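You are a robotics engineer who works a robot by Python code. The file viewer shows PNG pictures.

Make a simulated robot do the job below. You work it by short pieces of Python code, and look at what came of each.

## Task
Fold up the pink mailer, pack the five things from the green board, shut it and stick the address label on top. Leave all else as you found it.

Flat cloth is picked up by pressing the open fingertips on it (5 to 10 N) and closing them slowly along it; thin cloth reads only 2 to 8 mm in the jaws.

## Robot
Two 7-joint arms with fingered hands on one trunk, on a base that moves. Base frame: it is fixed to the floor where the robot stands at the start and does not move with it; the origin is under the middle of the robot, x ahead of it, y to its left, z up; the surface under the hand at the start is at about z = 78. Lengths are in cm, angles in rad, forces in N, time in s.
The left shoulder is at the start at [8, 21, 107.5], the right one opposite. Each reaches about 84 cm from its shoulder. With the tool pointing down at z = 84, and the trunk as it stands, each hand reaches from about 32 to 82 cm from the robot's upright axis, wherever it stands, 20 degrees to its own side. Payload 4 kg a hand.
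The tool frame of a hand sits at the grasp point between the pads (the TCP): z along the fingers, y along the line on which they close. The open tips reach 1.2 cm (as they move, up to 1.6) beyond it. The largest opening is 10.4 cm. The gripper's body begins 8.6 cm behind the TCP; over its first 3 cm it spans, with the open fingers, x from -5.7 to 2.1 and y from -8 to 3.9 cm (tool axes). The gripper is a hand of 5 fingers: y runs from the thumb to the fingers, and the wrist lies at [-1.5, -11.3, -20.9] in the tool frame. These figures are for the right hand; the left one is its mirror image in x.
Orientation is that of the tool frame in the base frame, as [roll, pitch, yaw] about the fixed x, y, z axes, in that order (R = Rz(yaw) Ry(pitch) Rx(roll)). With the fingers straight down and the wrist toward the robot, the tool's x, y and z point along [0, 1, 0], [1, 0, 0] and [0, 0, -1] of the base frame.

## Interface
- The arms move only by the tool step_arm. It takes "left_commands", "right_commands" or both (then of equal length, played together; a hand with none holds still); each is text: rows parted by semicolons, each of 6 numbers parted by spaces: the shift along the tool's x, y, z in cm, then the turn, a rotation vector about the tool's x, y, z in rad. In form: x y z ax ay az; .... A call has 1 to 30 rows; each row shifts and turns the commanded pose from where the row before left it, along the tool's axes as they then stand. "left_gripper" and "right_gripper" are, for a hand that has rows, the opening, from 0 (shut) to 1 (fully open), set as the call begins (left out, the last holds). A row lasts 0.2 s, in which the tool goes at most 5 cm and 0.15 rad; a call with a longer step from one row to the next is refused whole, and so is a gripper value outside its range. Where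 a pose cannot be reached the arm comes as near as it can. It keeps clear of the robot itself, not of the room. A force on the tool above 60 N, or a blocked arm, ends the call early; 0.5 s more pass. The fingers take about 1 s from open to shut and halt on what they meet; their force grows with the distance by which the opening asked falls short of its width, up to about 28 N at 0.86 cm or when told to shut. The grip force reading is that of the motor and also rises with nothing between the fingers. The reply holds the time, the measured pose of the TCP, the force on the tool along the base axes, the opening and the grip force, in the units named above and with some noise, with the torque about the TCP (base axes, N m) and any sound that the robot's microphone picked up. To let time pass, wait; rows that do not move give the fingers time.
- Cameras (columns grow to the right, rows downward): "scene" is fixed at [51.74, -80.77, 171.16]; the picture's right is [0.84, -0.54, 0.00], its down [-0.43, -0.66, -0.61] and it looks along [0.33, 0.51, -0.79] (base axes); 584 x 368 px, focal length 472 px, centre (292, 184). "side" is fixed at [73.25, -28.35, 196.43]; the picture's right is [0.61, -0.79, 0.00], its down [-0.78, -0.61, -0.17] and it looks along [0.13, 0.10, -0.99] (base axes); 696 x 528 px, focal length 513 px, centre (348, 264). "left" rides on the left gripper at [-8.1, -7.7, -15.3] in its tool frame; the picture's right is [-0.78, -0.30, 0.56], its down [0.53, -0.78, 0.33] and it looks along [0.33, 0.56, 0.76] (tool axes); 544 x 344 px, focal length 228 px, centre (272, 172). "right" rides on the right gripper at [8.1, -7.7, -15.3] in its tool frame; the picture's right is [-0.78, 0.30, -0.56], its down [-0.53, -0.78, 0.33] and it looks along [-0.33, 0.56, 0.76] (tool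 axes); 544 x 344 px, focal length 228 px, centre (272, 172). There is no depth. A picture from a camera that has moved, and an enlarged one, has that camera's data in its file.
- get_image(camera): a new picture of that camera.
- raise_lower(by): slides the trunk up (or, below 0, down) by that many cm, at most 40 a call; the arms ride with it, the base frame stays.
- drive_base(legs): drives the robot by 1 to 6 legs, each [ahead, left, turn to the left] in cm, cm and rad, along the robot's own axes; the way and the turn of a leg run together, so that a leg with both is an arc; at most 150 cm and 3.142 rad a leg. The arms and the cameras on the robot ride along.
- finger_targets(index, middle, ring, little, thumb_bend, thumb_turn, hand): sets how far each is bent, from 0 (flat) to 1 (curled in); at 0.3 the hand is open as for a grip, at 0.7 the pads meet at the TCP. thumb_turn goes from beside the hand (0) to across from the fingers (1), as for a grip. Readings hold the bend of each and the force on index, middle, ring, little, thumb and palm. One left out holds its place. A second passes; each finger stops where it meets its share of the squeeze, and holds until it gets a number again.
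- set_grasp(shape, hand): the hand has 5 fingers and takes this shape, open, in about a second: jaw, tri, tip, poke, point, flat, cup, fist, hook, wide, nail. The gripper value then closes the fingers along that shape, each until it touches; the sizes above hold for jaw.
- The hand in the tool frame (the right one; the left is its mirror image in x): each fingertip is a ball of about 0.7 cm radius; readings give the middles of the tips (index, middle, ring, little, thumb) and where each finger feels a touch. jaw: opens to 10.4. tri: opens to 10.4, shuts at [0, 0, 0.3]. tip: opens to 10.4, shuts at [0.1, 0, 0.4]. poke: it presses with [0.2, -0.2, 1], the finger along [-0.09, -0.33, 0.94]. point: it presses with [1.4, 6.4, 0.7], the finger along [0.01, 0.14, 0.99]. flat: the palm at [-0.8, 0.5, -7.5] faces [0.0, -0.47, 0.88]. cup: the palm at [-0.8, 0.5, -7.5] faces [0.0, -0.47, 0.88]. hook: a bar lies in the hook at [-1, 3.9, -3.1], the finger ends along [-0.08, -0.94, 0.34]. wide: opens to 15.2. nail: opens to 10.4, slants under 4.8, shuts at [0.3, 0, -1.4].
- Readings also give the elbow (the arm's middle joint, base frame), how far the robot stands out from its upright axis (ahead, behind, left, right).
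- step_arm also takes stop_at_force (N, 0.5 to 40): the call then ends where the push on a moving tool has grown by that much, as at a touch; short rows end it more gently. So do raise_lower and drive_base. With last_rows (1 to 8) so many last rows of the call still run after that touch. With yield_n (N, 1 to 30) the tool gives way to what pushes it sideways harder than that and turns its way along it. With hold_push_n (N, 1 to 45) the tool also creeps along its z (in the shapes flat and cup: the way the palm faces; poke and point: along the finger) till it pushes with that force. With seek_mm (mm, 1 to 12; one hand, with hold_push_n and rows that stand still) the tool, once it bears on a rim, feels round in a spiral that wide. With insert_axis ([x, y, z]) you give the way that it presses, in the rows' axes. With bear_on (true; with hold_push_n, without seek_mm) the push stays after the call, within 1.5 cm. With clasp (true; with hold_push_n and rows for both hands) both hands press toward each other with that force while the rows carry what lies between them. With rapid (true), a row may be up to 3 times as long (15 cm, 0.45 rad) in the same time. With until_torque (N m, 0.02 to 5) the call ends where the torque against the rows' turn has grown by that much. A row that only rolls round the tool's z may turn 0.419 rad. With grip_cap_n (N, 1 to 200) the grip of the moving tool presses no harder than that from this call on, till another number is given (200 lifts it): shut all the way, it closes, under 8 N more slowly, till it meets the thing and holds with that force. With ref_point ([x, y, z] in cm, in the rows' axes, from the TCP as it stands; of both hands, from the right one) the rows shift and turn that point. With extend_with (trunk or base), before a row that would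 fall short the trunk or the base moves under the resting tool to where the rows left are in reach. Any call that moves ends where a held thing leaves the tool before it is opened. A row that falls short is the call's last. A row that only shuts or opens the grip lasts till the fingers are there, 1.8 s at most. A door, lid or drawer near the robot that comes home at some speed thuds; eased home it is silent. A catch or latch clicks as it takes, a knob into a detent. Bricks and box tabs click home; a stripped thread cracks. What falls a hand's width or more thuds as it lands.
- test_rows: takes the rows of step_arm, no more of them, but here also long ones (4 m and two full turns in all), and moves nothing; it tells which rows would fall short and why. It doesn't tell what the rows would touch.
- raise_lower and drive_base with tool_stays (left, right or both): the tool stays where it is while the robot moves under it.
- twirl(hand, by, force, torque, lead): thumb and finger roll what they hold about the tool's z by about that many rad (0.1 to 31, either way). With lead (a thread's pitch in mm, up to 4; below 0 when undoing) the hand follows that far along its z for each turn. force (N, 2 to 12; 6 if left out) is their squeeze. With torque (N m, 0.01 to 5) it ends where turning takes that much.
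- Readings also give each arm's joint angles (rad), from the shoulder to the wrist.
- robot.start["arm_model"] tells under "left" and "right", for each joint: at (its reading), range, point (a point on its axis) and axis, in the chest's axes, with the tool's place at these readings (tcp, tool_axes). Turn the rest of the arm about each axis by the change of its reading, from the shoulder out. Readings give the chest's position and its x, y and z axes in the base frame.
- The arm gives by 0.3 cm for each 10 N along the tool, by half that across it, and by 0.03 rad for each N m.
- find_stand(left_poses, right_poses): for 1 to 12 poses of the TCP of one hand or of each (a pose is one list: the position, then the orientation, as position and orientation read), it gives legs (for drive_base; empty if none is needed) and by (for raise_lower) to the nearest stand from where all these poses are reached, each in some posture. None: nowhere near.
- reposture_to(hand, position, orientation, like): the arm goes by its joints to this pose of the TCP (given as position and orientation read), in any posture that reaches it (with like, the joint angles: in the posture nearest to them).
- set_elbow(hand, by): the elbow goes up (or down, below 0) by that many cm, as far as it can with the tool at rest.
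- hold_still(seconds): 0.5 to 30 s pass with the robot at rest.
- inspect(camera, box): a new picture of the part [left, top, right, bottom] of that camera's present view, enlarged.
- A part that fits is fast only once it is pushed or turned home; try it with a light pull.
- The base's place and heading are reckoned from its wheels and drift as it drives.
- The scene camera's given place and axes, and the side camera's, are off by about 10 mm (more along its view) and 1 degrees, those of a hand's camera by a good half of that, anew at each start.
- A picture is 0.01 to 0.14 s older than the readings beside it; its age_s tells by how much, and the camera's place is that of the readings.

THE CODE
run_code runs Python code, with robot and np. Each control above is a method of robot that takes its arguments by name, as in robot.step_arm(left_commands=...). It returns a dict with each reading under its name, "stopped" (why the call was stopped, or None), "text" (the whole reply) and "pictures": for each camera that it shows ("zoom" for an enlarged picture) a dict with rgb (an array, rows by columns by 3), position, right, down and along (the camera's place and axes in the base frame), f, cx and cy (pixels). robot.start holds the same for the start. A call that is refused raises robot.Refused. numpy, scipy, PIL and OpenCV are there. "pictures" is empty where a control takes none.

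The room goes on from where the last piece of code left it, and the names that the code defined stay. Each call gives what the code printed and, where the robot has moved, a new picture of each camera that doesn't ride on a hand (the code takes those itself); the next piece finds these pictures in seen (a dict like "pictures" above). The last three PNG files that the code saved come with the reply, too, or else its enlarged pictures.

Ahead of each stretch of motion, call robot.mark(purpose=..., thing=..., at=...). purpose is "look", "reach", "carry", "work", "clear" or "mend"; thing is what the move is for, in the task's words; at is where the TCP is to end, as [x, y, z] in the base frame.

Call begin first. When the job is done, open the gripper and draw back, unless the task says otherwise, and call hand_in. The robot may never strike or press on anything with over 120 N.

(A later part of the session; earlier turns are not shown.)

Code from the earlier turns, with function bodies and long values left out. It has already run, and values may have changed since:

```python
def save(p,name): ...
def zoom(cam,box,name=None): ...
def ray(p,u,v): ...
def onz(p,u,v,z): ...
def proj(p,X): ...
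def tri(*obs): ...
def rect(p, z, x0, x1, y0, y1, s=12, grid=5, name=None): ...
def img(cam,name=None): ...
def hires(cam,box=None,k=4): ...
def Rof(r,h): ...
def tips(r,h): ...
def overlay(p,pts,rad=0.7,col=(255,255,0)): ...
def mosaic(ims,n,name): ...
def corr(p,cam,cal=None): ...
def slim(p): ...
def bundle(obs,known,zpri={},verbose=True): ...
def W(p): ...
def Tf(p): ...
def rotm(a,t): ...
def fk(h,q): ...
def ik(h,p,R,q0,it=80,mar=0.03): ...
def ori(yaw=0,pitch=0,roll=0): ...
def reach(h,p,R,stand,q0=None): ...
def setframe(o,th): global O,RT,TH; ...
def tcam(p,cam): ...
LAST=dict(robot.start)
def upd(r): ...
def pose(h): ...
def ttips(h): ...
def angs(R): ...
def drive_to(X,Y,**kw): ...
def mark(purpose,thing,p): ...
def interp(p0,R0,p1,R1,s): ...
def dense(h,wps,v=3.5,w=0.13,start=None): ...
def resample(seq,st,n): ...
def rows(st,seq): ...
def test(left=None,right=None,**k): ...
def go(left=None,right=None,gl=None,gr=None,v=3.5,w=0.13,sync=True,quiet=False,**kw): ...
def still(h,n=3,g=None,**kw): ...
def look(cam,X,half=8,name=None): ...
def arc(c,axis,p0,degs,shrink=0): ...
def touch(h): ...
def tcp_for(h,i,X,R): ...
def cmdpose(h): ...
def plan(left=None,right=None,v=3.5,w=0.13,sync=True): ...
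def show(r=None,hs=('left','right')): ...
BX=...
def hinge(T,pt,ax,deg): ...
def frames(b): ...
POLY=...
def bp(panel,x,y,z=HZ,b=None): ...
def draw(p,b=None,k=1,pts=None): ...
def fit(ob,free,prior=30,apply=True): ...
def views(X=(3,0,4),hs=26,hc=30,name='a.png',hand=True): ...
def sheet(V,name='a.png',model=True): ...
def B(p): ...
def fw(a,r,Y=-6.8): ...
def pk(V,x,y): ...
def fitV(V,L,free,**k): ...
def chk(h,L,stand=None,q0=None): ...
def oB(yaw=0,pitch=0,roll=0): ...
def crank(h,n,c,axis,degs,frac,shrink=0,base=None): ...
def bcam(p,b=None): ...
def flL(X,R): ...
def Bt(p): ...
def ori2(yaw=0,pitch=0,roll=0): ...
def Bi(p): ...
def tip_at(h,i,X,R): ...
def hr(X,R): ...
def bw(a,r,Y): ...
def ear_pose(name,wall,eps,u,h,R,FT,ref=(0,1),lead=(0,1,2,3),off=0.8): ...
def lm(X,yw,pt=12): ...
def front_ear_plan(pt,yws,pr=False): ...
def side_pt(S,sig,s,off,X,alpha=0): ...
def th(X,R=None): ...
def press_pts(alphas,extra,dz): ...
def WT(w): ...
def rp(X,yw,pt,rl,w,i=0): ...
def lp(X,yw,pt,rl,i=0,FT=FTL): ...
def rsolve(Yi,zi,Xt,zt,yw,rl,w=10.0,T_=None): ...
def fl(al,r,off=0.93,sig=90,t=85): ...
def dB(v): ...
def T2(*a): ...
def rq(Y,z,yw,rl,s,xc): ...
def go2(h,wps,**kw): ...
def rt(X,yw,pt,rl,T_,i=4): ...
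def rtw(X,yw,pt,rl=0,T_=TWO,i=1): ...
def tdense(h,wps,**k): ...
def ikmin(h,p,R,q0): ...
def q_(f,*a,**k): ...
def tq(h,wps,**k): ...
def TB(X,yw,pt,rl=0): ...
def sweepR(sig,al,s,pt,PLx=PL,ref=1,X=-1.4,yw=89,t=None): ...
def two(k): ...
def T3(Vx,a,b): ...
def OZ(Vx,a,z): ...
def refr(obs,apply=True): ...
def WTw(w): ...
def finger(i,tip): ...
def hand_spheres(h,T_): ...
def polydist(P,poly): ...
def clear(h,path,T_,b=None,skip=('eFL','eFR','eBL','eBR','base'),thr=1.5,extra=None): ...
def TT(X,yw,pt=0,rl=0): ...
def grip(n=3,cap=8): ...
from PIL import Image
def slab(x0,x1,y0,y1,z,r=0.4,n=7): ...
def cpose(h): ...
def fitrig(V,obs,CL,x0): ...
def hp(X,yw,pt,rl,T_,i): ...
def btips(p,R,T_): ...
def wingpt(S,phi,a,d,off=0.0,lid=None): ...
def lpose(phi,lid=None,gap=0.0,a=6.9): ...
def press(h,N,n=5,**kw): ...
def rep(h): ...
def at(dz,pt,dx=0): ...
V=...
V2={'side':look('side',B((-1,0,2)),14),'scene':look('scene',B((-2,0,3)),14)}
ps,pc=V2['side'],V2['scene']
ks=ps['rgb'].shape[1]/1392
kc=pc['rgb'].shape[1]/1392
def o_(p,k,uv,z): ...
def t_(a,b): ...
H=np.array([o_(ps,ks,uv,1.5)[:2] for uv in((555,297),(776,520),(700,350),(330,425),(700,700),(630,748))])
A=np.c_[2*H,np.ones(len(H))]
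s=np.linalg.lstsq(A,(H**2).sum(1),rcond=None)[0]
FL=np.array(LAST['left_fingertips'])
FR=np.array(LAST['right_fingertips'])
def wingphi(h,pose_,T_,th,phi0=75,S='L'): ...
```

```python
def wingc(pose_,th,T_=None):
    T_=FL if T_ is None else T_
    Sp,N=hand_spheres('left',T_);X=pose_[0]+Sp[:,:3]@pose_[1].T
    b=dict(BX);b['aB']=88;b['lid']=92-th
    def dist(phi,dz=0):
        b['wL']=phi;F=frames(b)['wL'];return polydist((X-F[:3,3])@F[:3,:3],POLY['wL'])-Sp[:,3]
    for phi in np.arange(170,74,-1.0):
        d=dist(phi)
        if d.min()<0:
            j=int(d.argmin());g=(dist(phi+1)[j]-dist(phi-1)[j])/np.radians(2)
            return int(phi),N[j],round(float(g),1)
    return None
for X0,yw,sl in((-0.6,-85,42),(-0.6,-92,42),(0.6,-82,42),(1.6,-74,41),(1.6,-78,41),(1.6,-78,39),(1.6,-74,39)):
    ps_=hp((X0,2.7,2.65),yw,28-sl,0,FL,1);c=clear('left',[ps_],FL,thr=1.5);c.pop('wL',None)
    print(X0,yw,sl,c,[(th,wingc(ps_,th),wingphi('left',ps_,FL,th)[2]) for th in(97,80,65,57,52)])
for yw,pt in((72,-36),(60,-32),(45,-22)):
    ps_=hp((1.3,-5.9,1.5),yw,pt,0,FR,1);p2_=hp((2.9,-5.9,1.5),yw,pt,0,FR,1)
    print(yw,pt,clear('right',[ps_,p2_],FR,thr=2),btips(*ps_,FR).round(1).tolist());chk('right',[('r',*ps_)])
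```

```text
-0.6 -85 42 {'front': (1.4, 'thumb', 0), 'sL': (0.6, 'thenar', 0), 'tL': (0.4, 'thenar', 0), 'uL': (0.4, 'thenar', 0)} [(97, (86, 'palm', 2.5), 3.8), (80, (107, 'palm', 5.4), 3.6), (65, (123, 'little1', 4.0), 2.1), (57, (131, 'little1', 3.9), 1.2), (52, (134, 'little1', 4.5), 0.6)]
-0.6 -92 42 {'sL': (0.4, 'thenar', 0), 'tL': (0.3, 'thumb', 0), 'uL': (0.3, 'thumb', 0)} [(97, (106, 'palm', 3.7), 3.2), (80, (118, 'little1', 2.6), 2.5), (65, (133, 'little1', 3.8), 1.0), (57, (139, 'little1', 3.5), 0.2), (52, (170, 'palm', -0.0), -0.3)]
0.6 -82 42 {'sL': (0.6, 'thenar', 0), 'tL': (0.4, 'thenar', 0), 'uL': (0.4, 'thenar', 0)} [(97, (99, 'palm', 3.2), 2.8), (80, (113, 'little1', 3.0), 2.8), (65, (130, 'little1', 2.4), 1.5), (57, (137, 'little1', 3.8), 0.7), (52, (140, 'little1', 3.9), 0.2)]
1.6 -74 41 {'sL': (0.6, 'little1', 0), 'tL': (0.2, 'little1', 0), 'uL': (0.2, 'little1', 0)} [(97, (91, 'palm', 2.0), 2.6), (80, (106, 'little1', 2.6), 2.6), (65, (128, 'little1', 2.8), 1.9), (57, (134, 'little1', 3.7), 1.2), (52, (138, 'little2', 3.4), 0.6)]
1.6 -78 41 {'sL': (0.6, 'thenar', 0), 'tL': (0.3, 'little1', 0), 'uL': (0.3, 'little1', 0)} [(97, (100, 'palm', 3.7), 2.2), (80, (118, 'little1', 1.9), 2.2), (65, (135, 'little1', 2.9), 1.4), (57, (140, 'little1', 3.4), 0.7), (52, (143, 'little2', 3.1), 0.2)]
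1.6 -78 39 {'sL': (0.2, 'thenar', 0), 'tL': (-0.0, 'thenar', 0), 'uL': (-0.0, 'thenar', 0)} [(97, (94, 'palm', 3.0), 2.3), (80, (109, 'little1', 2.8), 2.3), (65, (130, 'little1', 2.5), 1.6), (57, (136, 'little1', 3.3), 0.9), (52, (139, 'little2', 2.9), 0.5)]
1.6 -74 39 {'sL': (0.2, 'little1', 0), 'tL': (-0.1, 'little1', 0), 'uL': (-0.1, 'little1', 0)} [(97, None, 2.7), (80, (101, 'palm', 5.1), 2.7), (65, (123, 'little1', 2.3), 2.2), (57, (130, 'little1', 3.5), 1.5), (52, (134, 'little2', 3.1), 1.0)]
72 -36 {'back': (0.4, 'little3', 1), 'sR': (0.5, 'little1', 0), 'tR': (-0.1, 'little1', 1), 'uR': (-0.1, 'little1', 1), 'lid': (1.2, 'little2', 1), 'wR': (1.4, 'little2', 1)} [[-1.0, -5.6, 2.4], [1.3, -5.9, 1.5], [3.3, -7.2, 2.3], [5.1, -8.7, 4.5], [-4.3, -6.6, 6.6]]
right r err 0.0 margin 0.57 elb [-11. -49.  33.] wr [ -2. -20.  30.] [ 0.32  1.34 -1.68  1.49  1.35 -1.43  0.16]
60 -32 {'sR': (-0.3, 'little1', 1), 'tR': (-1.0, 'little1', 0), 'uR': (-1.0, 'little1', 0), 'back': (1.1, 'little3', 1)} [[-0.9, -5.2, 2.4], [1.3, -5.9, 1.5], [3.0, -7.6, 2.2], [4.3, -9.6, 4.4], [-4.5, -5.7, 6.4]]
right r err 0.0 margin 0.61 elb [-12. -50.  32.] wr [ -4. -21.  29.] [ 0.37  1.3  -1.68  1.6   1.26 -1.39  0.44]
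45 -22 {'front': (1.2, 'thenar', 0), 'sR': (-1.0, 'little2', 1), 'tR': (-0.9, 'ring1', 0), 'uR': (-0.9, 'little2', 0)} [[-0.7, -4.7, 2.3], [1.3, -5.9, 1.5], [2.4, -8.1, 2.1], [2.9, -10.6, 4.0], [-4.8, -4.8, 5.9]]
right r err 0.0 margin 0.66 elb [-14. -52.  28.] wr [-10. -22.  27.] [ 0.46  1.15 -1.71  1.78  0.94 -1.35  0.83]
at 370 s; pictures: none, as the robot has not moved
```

```python
for yw,pt,Y in((78,-40,-5.0),(84,-38,-5.2),(90,-36,-5.2)):
    ps_=hp((1.15,Y,1.5),yw,pt,0,FR,1);p2_=hp((2.5,Y,1.5),yw-6,pt,0,FR,1)
    print(yw,pt,clear('right',[ps_,p2_],FR,thr=2),btips(*ps_,FR).round(1).tolist());chk('right',[('r',*ps_)])
Rin=[hp((-1.5,-0.5,10.5),52,-8,0,FR,1),hp((0.8,-5.0,8.5),74,-32,0,FR,1),(*hp((1.15,-5.1,4.0),80,-39,0,FR,1),1.6),(*hp((1.15,-5.1,1.9),80,-39,0,FR,1),1.0)]
Lin=[hp((-0.6,13.0,15.0),-62,12,0,FL,1),hp((-0.2,9.5,14.0),-88,-4,0,FL,1),hp((-0.4,4.0,8.0),-92,-12,0,FL,1),(*hp((-0.55,2.7,3.1),-92,-14,0,FL,1),1.2)]
print(clear('right',dense('right',Rin,v=1,w=0.05),FR,thr=2))
DL=dense('left',Lin,v=1,w=0.05)
print(clear('left',DL,FL,thr=2))
print([wingc(d,96) for d in DL[::2]])
Rw,n=plan(left=Lin,right=Rin,v=2.5,w=0.11);print(n);print(robot.test_rows(left_commands='; '.join(Rw['left']),right_commands='; '.join(Rw['right']))['text'])
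SL=dense('left',Lin,2.5,0.11);SR=dense('right',Rin,2.5,0.11);print(len(SL),len(SR))
def hh(SL,SR):
    a,_=hand_spheres('left',FL);b,_=hand_spheres('right',FR);n=max(len(SL),len(SR));o=[]
    SL=resample(SL,pose('left'),n) if len(SL)<n else SL;SR=resample(SR,pose('right'),n) if len(SR)<n else SR
    for (p,R),(q,Q) in zip(SL,SR):
        A=p+a[:,:3]@R.T;Bq=q+b[:,:3]@Q.T;o.append(round(float((np.linalg.norm(A[:,None]-Bq[None],axis=-1)-a[:,3,None]-b[None,:,3]).min()),1))
    return o
print(hh(SL,SR))
```

```text
78 -40 {'back': (0.7, 'little3', 1), 'tR': (1.3, 'little1', 1), 'uR': (1.3, 'little1', 1), 'lid': (1.5, 'little2', 1), 'sR': (1.8, 'little1', 1)} [[-1.1, -4.9, 2.4], [1.1, -5.0, 1.5], [3.3, -6.0, 2.3], [5.2, -7.2, 4.6], [-4.3, -5.9, 6.7]]
right r err 0.0 margin 0.53 elb [-10. -46.  34.] wr [ -0. -18.  30.] [ 0.23  1.38 -1.68  1.38  1.41 -1.48  0.05]
84 -38 {'back': (0.5, 'little3', 1), 'sR': (1.6, 'little1', 1), 'tR': (1.1, 'little1', 1), 'uR': (1.1, 'little1', 1), 'lid': (1.2, 'little2', 1), 'wR': (1.9, 'little1', 1)} [[-1.1, -5.3, 2.4], [1.2, -5.2, 1.5], [3.4, -6.0, 2.3], [5.4, -7.1, 4.6], [-4.2, -6.8, 6.7]]
right r err 0.0 margin 0.55 elb [-10. -47.  33.] wr [  0. -19.  30.] [ 0.27  1.36 -1.67  1.4   1.38 -1.46 -0.08]
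90 -36 {'back': (0.3, 'little3', 1), 'lid': (0.9, 'little2', 1), 'sR': (1.7, 'little1', 1), 'tR': (1.1, 'little1', 1), 'uR': (1.1, 'little1', 1), 'wR': (1.6, 'little1', 1)} [[-1.1, -5.6, 2.4], [1.1, -5.2, 1.5], [3.5, -5.8, 2.3], [5.6, -6.7, 4.5], [-4.0, -7.6, 6.6]]
right r err 0.0 margin 0.57 elb [-11. -48.  33.] wr [  0. -20.  30.] [ 0.3   1.34 -1.65  1.41  1.36 -1.44 -0.21]
{'front': (1.7, 'index2', 0), 'back': (1.8, 'little3', 28), 'tR': (1.6, 'little1', 28), 'uR': (1.6, 'little1', 28)}
{'wL': (-2.0, 'palm', 29), 'sL': (0.9, 'thenar', 33), 'tL': (0.7, 'thumb', 33), 'uL': (0.7, 'thumb', 33), 'front': (1.9, 'thumb', 33)}
[None, None, None, None, None, None, None, (75, 'ring3', 3.0), (84, 'ring3', 6.2), (91, 'ring3', 6.6), (97, 'ring3', 6.5), (105, 'ring3', 5.0), (106, 'little3', 4.4), (125, 'little3', 4.6), (133, 'little3', 4.5), (127, 'little2', 4.0), (110, 'little1', 2.4)]
17
every row is in reach
left fingertips at the last pose, as now bent (base frame): [[66.9, 1.9, 82.0], [69.2, 1.0, 81.2], [71.3, 1.7, 81.9], [73.7, 3.4, 83.6], [64.1, 5.3, 85.1]]
right fingertips at the last pose, as now bent (base frame): [[68.6, -6.8, 80.7], [70.8, -6.8, 79.7], [73.0, -7.7, 80.5], [75.0, -8.9, 82.8], [65.5, -8.0, 84.9]]
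17 16
[4.6, 6.0, 7.9, 10.2, 12.4, 12.3, 12.2, 12.3, 12.6, 13.0, 11.4, 9.5, 7.7, 7.5, 7.0, 6.6, 6.3]
at 370 s; pictures: scene, side
```

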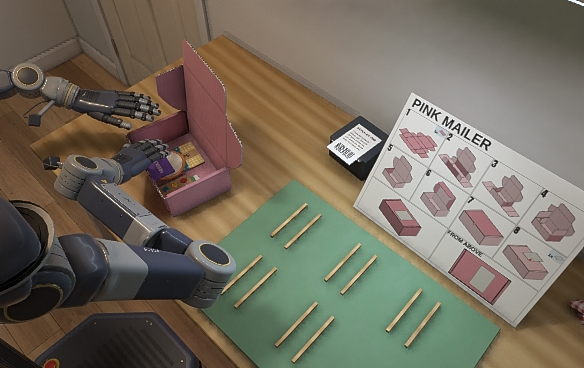

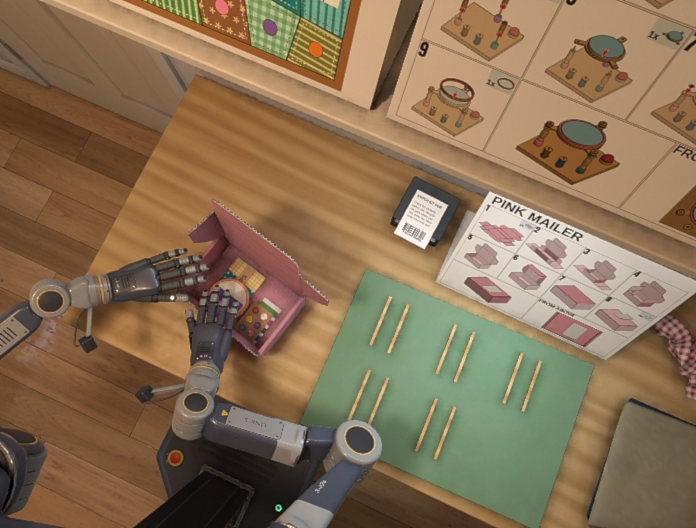

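```python
mark('mend','floss card and hoop (slide them back from the front wall)',Rin[-1][0])
r=go(left=Lin[:1]+[hp((-0.4,13.2,15.0),-84,0,0,FL,1)],right=Rin,v=2.5,w=0.11)
r=press('right',5,3);rep('right')
r=go2('left',Lin[1:],v=1.8,w=0.1);rep('left')
V={'side':look('side',B((0,0,4)),16),'scene':look('scene',B((0,2,8)),22),'left':tcam(img('left'),'left'),'right':tcam(img('right'),'right')}
BX['wL']=106;sheet(V,'a.png')
```

```text
left t=373.2 [ 4.5  15.24 12.9 ] ypr [-97.1  -0.1  -0.3] F [ 0.  -0.7  0. ] w 9.58 ff [0.0, 0.0, 0.1, 0.1, 0.0, 0.1] elb [-22.  30.  37.] touch None
right t=373.2 [ -3.03 -22.03   6.88] ypr [ 67.2 -39.1   0.2] F [-0.3  0.2  0.1] w 0.0 ff [0.0, 0.1, 0.1, 0.0, 0.0, 0.1] elb [-11. -47.  28.] touch None
right t=374.1 [ -2.88 -22.05   6.59] ypr [ 67.1 -38.6   0.3] F [-0.1 -1.5  3.6] w 0.0 ff [0.0, 3.3, 0.0, 0.0, 0.0, 0.0] elb [-11. -47.  28.] touch [(1, array([  1.74, -13.41,   0.87]))]
   box F [ 0.01 -0.02  0.89] touch [(1, [1.4, -4.9, 0.9])] tips [[-0.8, -5.0, 2.5], [1.5, -5.1, 1.5], [3.7, -6.1, 2.3], [5.6, -7.3, 4.6], [-4.0, -6.3, 6.7]]
left t=377.3 [3.14 5.17 4.12] ypr [-104.9  -13.6   -0.1] F [-0.2  0.1  0.1] w 9.58 ff [0.0, 0.0, 0.1, 0.0, 0.0, 0.4] elb [-18.  27.  36.] touch None
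   box F [-0.17 -0.13 -0.05] touch [] tips [[-2.9, 3.7, 4.3], [-0.8, 2.8, 3.5], [1.5, 3.3, 4.1], [3.7, 5.1, 6.0], [-5.6, 7.0, 7.3]]
at 377 s; pictures: scene, side, a.png
```

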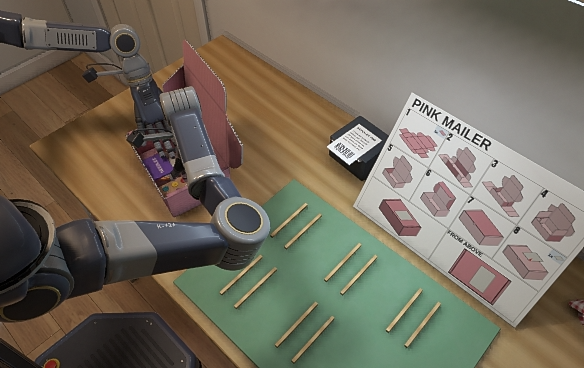

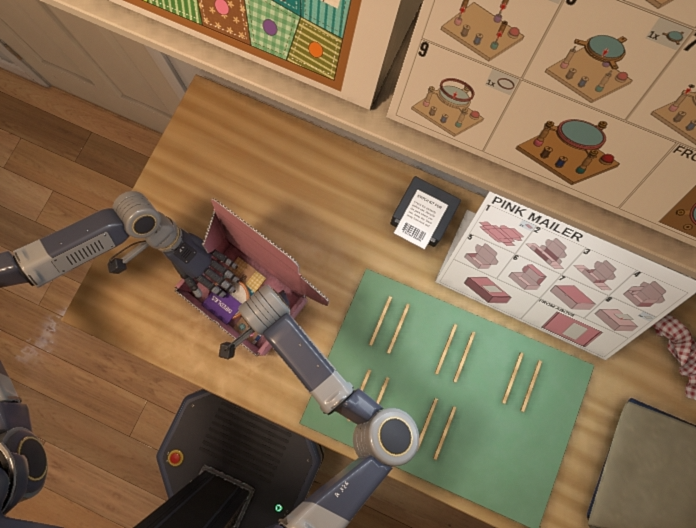

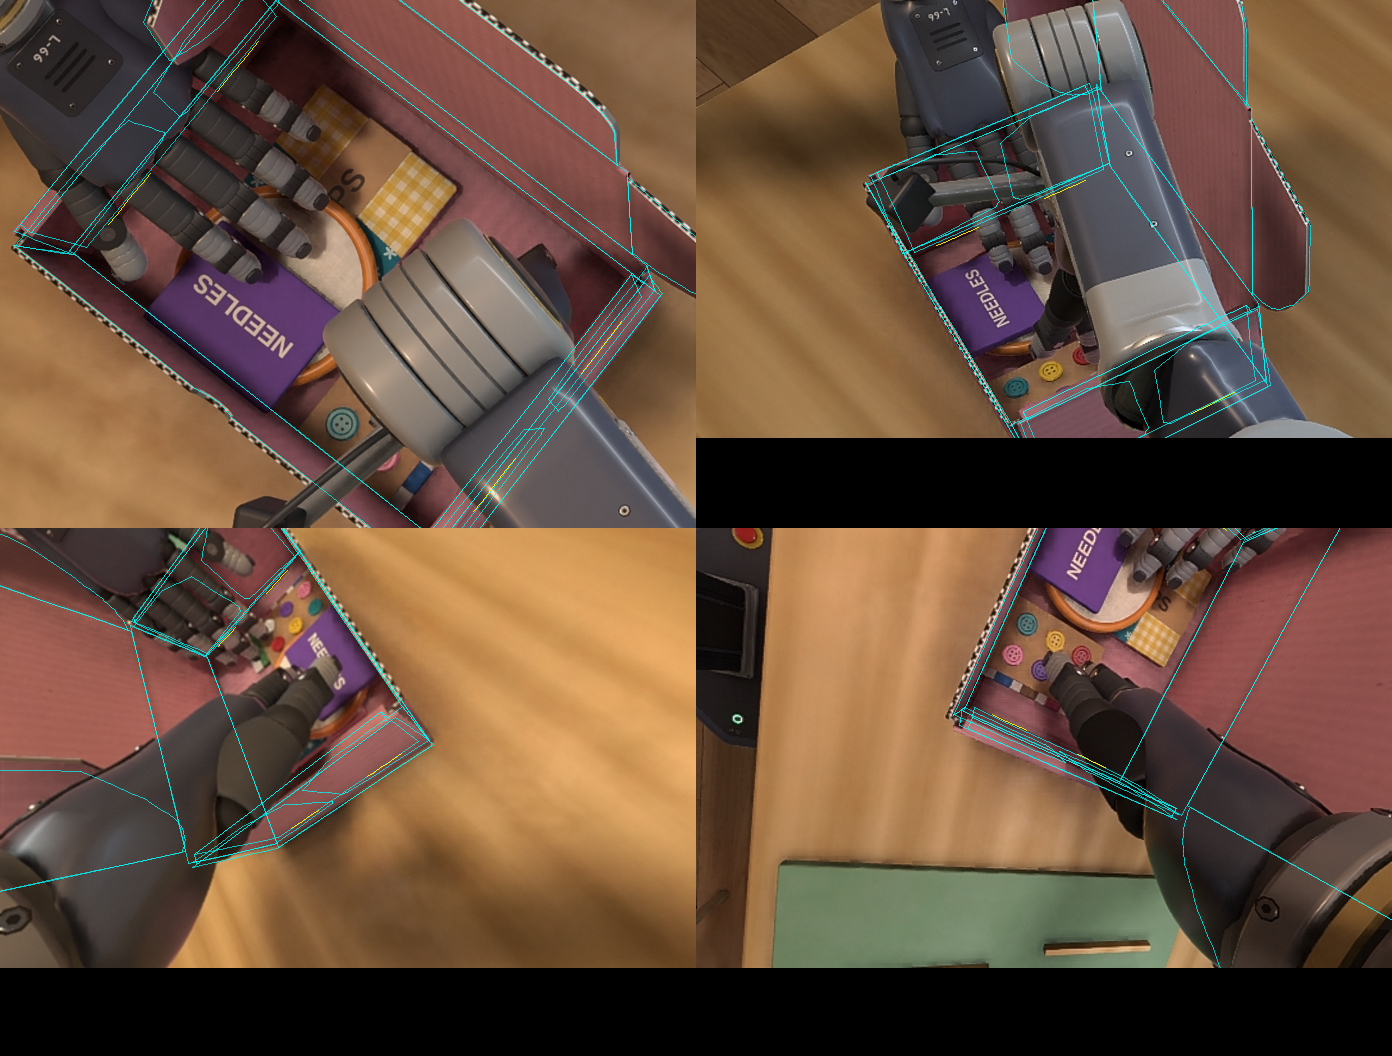

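```python
def down(h): return [float(v) for v in pose(h)[1].T@np.array([0,0,-1.0])]
r=upd(robot.step_arm(left_commands='; '.join(['0 0 0 0 0 0']*4),hold_push_n=3,insert_axis=down('left')));show(r,['left']);rep('left')
t=touch('left')
if t and t[1] is not None:
    tp=Bi(ttips('left')[1]);pt=angs(pose('left')[1])[1]
    wp=[hp((tp[0]+2.2,tp[1],tp[2]),-79,pt,0,FL,1)]
    r=go(left=wp,v=0.5,w=0.025,hold_push_n=3,insert_axis=down('left'));rep('left')
V={'side':look('side',B((0,0,4)),16),'scene':look('scene',B((0,2,8)),22),'left':tcam(img('left'),'left'),'right':tcam(img('right'),'right')}
sheet(V,'a.png');show(None,['right'])
```

```text
left t=378.6 [3.15 5.23 3.69] ypr [-104.9  -13.6    0.1] F [-0.1 -0.1 -1. ] w 9.58 ff [0.0, 0.1, 0.0, 0.0, 0.0, 0.6] elb [-18.  27.  35.] touch None
   box F [-0.24  0.31  0.07] touch [] tips [[-2.9, 3.8, 3.9], [-0.8, 2.9, 3.0], [1.5, 3.4, 3.7], [3.7, 5.2, 5.5], [-5.6, 7.1, 6.9]]
right t=378.6 [ -3.02 -21.92   6.33] ypr [ 67.1 -38.1   0.1] F [-0.2 -1.2  4.4] w 0.0 ff [0.0, 4.9, 0.1, 0.0, 0.0, 0.0] elb [-11. -47.  27.] touch [(1, array([  1.84, -13.08,   0.76]))]
at 379 s; pictures: scene, side, a.png
```

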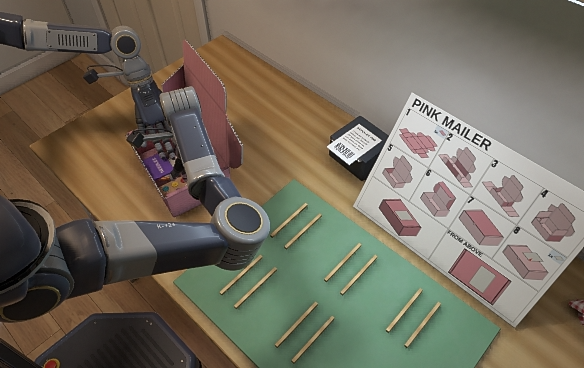

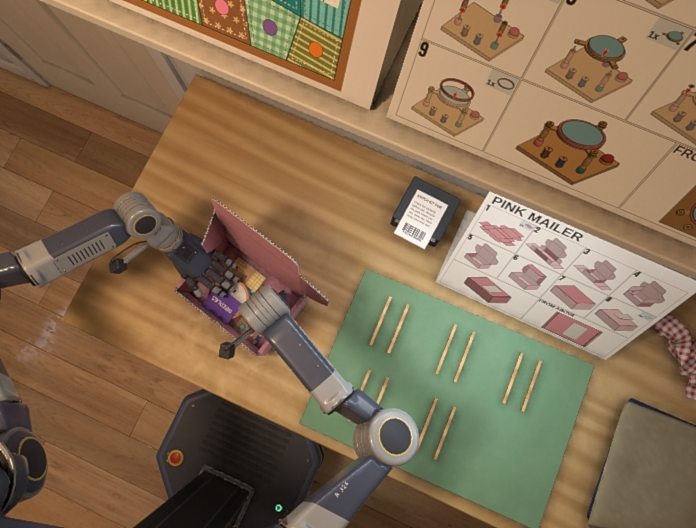

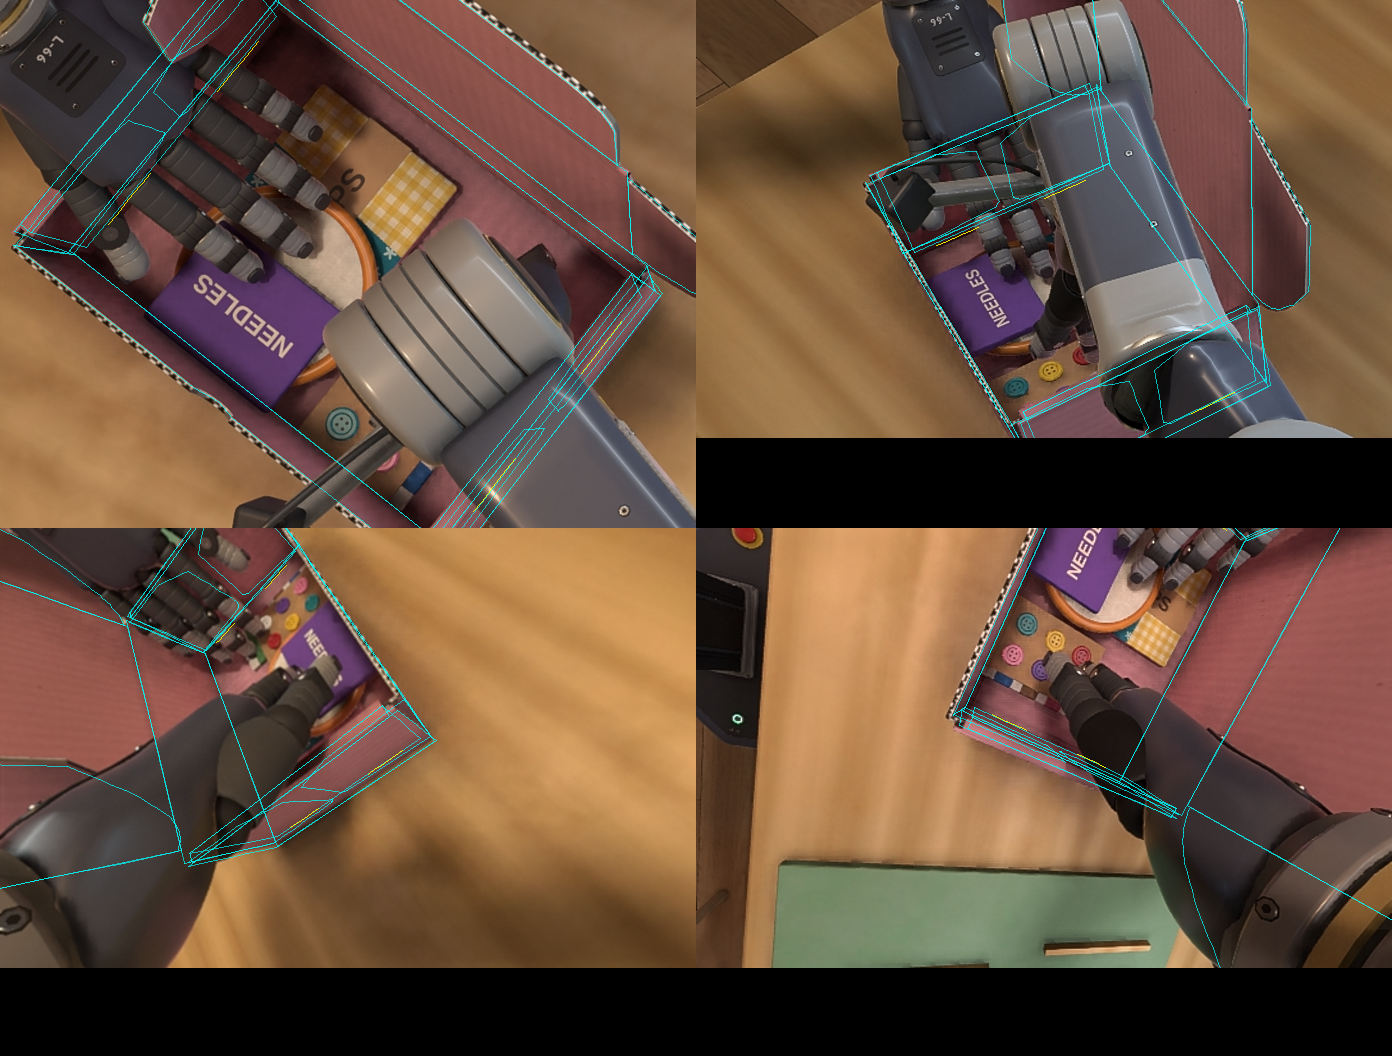

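```python
tp=Bi(ttips('left')[1]);pt=angs(pose('left')[1])[1]
wp=[(*hp((tp[0],tp[1],tp[2]-0.35),-92,pt,0,FL,1),0.12),hp((tp[0]+2.3,tp[1],tp[2]-0.35),-79,pt,0,FL,1)]
r=go(left=wp,v=0.5,w=0.025,hold_push_n=3,insert_axis=down('left'));rep('left')
V={'side':look('side',B((0,0,4)),16),'scene':look('scene',B((0,2,8)),22),'left':tcam(img('left'),'left'),'right':tcam(img('right'),'right')}
sheet(V,'a.png');show(None,['right'])
```

```text
left t=381.7 [2.96 4.87 3.12] ypr [-92.3 -13.2   0.4] F [-1.4  0.9  3.4] w 0.02 ff [1.9, 1.3, 0.0, 0.0, 0.0, 0.5] elb [-19.  28.  35.] touch [(0, array([ 1.34, -4.94,  2.75])), (1, array([ 3.65, -5.87,  2.02]))]
   box F [-0.24  0.31  0.07] touch [(0, [-0.9, 3.3, 2.7]), (1, [1.6, 2.9, 2.0])] tips [[-0.9, 3.3, 3.4], [1.5, 2.8, 2.6], [3.6, 3.9, 3.2], [5.2, 6.1, 5.1], [-4.2, 5.9, 6.3]]
right t=381.7 [ -3.   -21.98   6.29] ypr [ 66.9 -38.3  -0.1] F [-0.  -1.1  4.8] w 0.0 ff [0.1, 4.7, 0.1, 0.0, 0.0, 0.1] elb [-11. -47.  27.] touch [(1, array([  1.78, -13.57,   0.7 ]))]
at 382 s; pictures: scene, side, a.png
```

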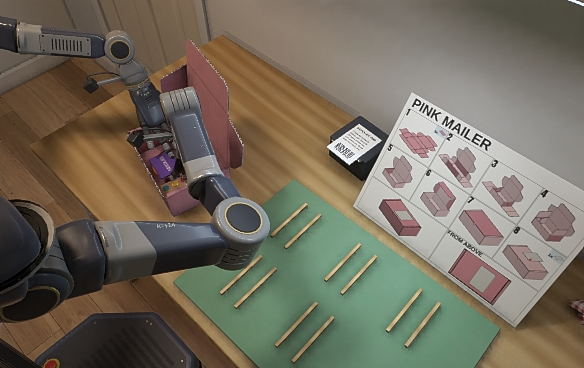

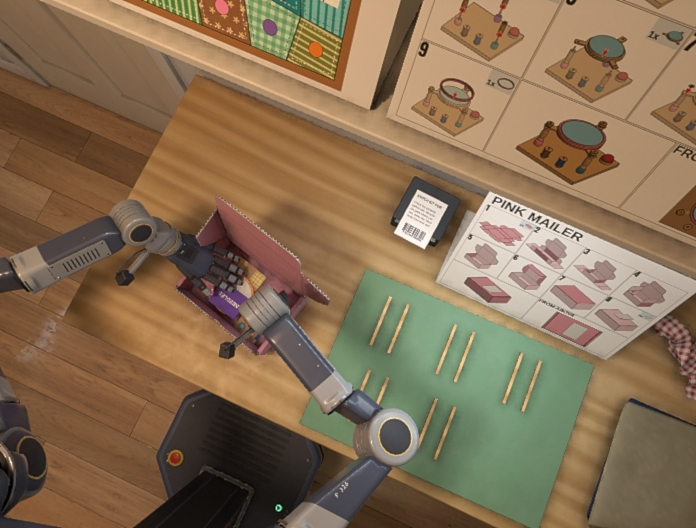

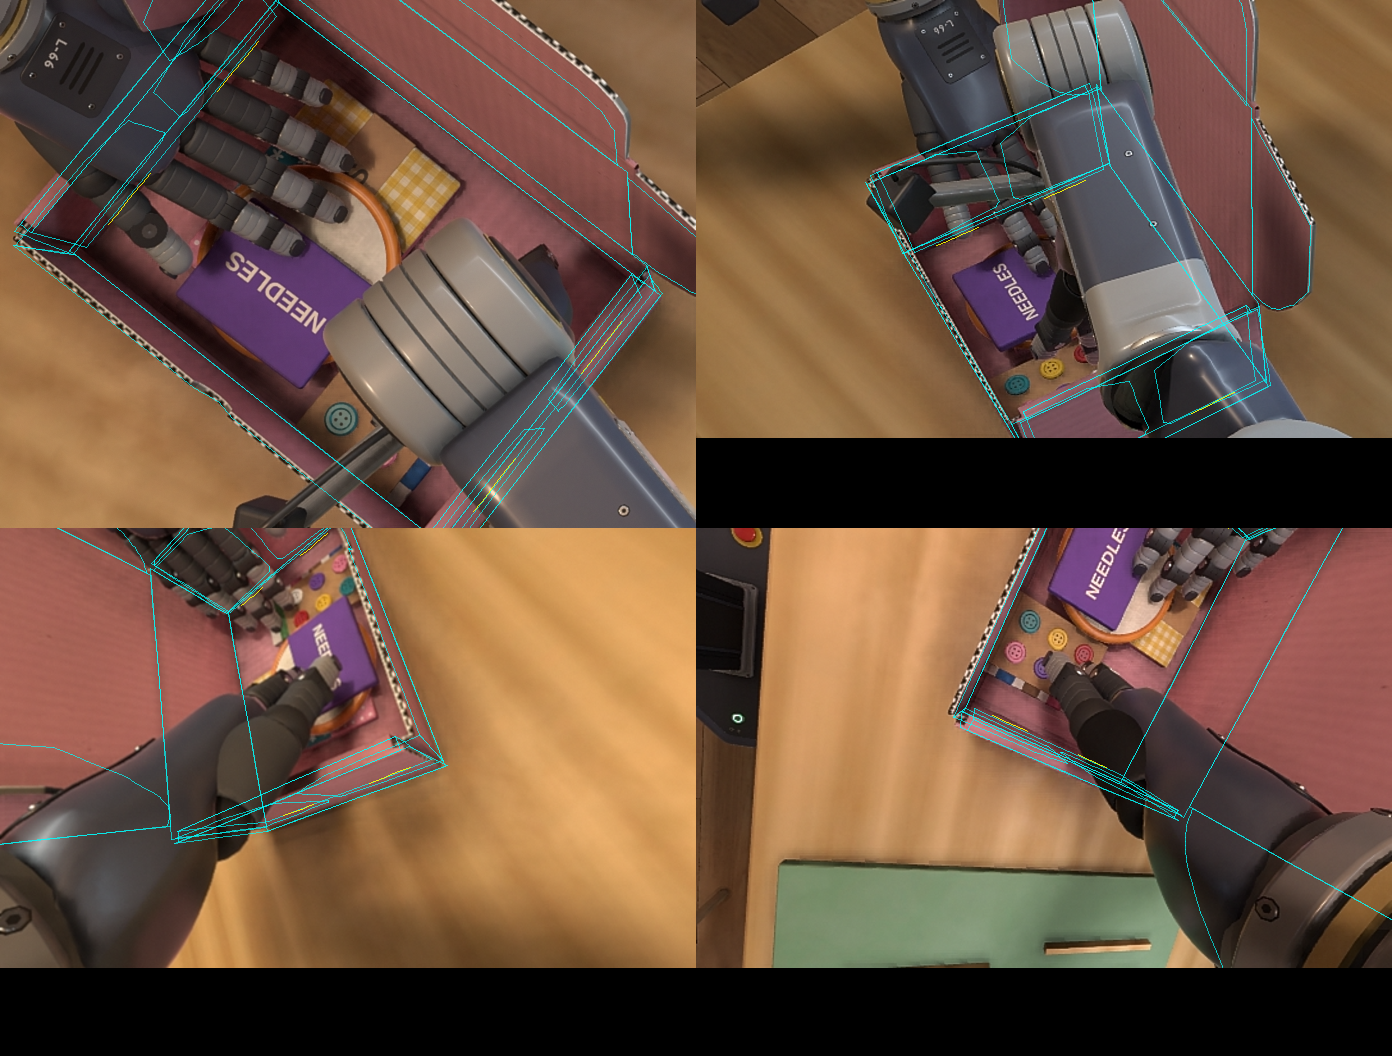

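```python
for uv,z in (((177,291),2.5),((302,385),2.5),((240,357),1.5)):
    p,u=pk(V,*uv);print(Bi(onz(p,*u,z)).round(2))
V={'side':look('side',B((3,10,14)),10),'scene':look('scene',B((3,10,15)),12),'left':look('left',B((4,10,15)),10),'right':tcam(img('right'),'right')}
BX['wL']=96;BX['lid']=-5.5;sheet(V,'a.png')
```

```text
[-5.89  5.91  2.5 ]
[-5.73 -1.51  2.5 ]
[-6.56  1.85  1.5 ]
at 382 s; pictures: a.png
```

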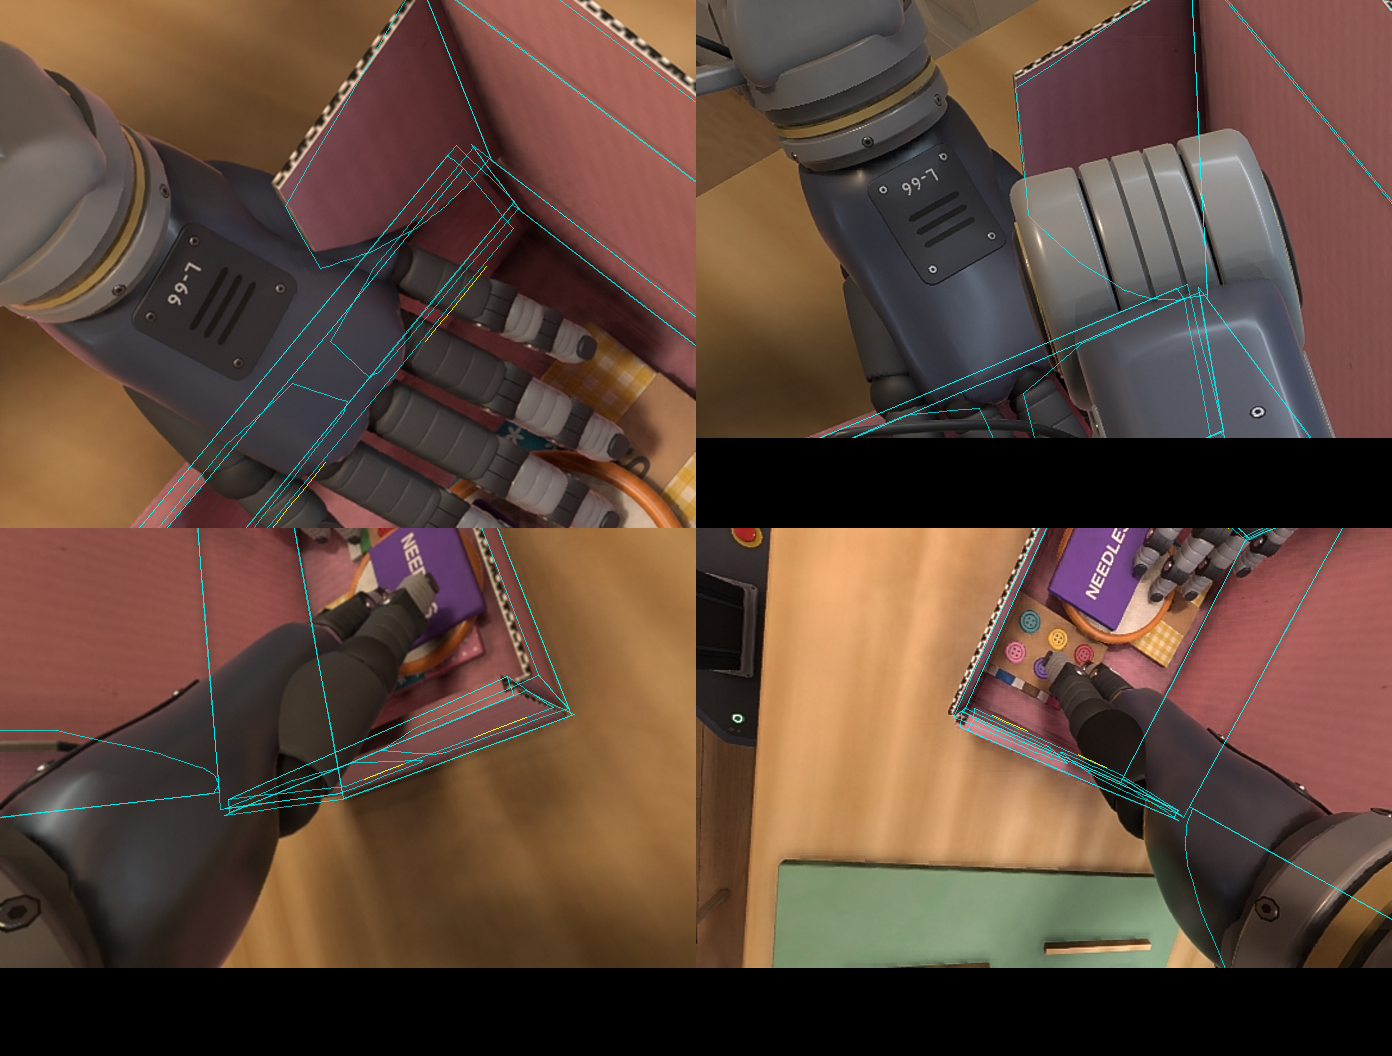

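```python
mark('work','pink mailer (hold the box from inside)',pose('left')[0])
r=press('left',14,4);rep('left')
tp=Bi(ttips('right')[1]);pt=angs(pose('right')[1])[1];FR=np.array(LAST['right_fingertips'])
wp=[hp((tp[0]+1.4,tp[1],tp[2]),74,pt,0,FR,1)];print(clear('right',wp,FR,thr=2))
mark('mend','floss card and button card (slide them back)',wp[0][0])
r=go(right=wp,v=0.35,w=0.025,hold_push_n=4,insert_axis=down('right'));rep('right')
V={'side':look('side',B((0,0,4)),16),'scene':look('scene',B((0,2,8)),22),'left':tcam(img('left'),'left'),'right':look('right',B((-3,-5,1)),9)}
sheet(V,'a.png');show(None,['left'])
```

```text
left t=383.0 [2.93 4.93 2.76] ypr [-92.  -12.    0.5] F [-1.7  3.5 11.3] w 0.02 ff [5.8, 4.8, 0.0, 0.0, 0.0, 0.0] elb [-20.  28.  34.] touch [(0, array([ 1.48, -5.09,  2.81])), (1, array([ 3.55, -6.07,  2.12]))]
   box F [-1.88  1.74  8.48] touch [(0, [-0.7, 3.2, 2.8]), (1, [1.5, 2.7, 2.1])] tips [[-0.7, 3.2, 3.3], [1.5, 2.7, 2.6], [3.6, 3.9, 3.1], [5.2, 6.2, 4.9], [-4.2, 6.0, 6.1]]
{'back': (0.4, 'little3', 0), 'lid': (1.2, 'little2', 0), 'sR': (1.5, 'little1', 0), 'tR': (0.9, 'little1', 0), 'uR': (0.9, 'little1', 0), 'wR': (1.9, 'little1', 0)}
right t=384.5 [ -2.52 -21.8    6.35] ypr [ 62.2 -38.3   0.7] F [-0.6 -0.3  3.3] w 0.0 ff [0.0, 3.3, 0.0, 0.0, 0.0, 0.0] elb [-11. -46.  28.] touch [(1, array([  2.94, -13.79,   0.69]))]
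   box F [ 0.64 -0.43  4.01] touch [(1, [2.6, -5.0, 0.7])] tips [[0.3, -4.8, 2.3], [2.6, -5.0, 1.2], [4.7, -6.2, 2.1], [6.5, -7.5, 4.4], [-2.9, -5.8, 6.6]]
left t=384.5 [3.   4.65 2.69] ypr [-92.  -11.3   0.5] F [-1.   2.1 12.7] w 9.6 ff [6.7, 6.3, 0.1, 0.0, 0.0, 0.0] elb [-19.  28.  34.] touch [(0, array([ 1.43, -5.27,  2.86])), (1, array([ 3.79, -6.16,  2.06]))]
at 385 s; pictures: scene, side, a.png
```

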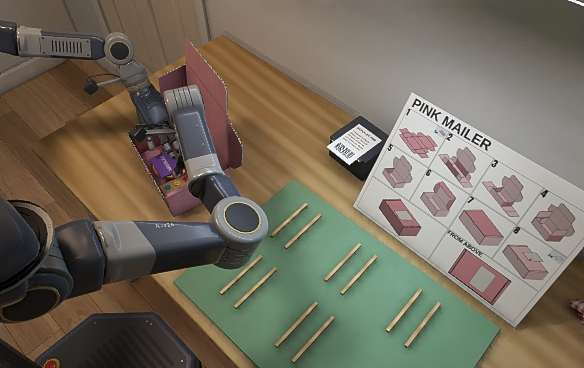

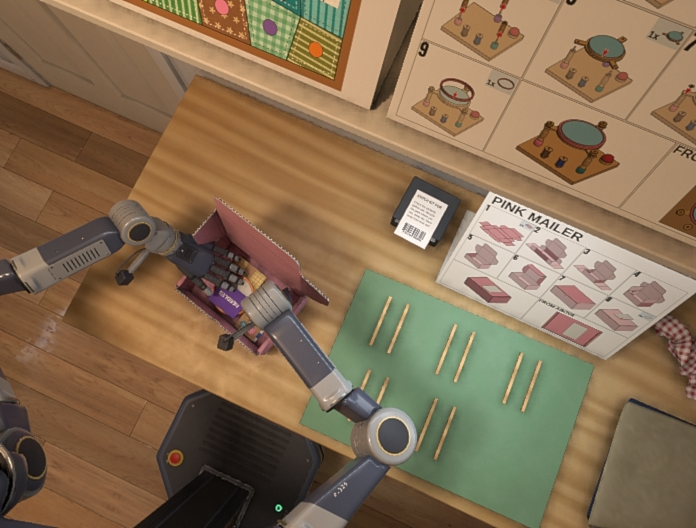

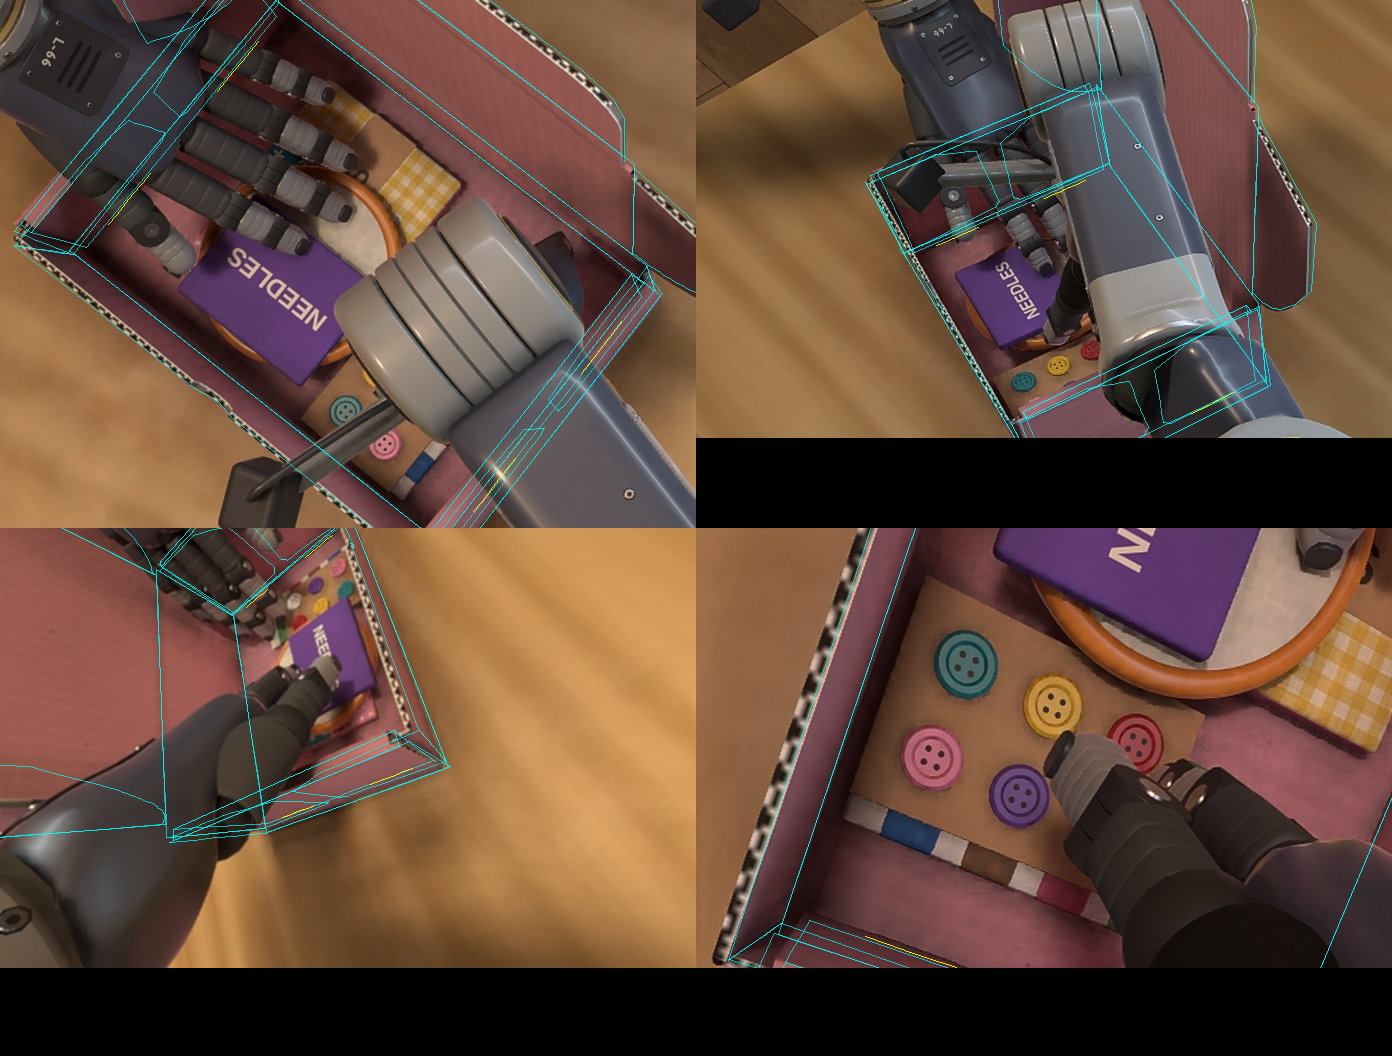

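```python
for uv,z in (((928,577),0.95),((845,815),0.72)):
    p,u=pk(V,*uv);print(Bi(onz(p,*u,z)).round(2))
V={'side':look('side',B((3,9,14)),12),'scene':look('scene',B((4,0,17)),24),'side2':look('side',B((3,-9,10)),16),'left':look('left',B((4,10,15)),10)}
BX['wL']=90;BX['lid']=-4.5;sheet(V,'a.png')
```

```text
[-7.06 -2.4   0.95]
[-7.11 -8.4   0.72]
at 385 s; pictures: a.png
```

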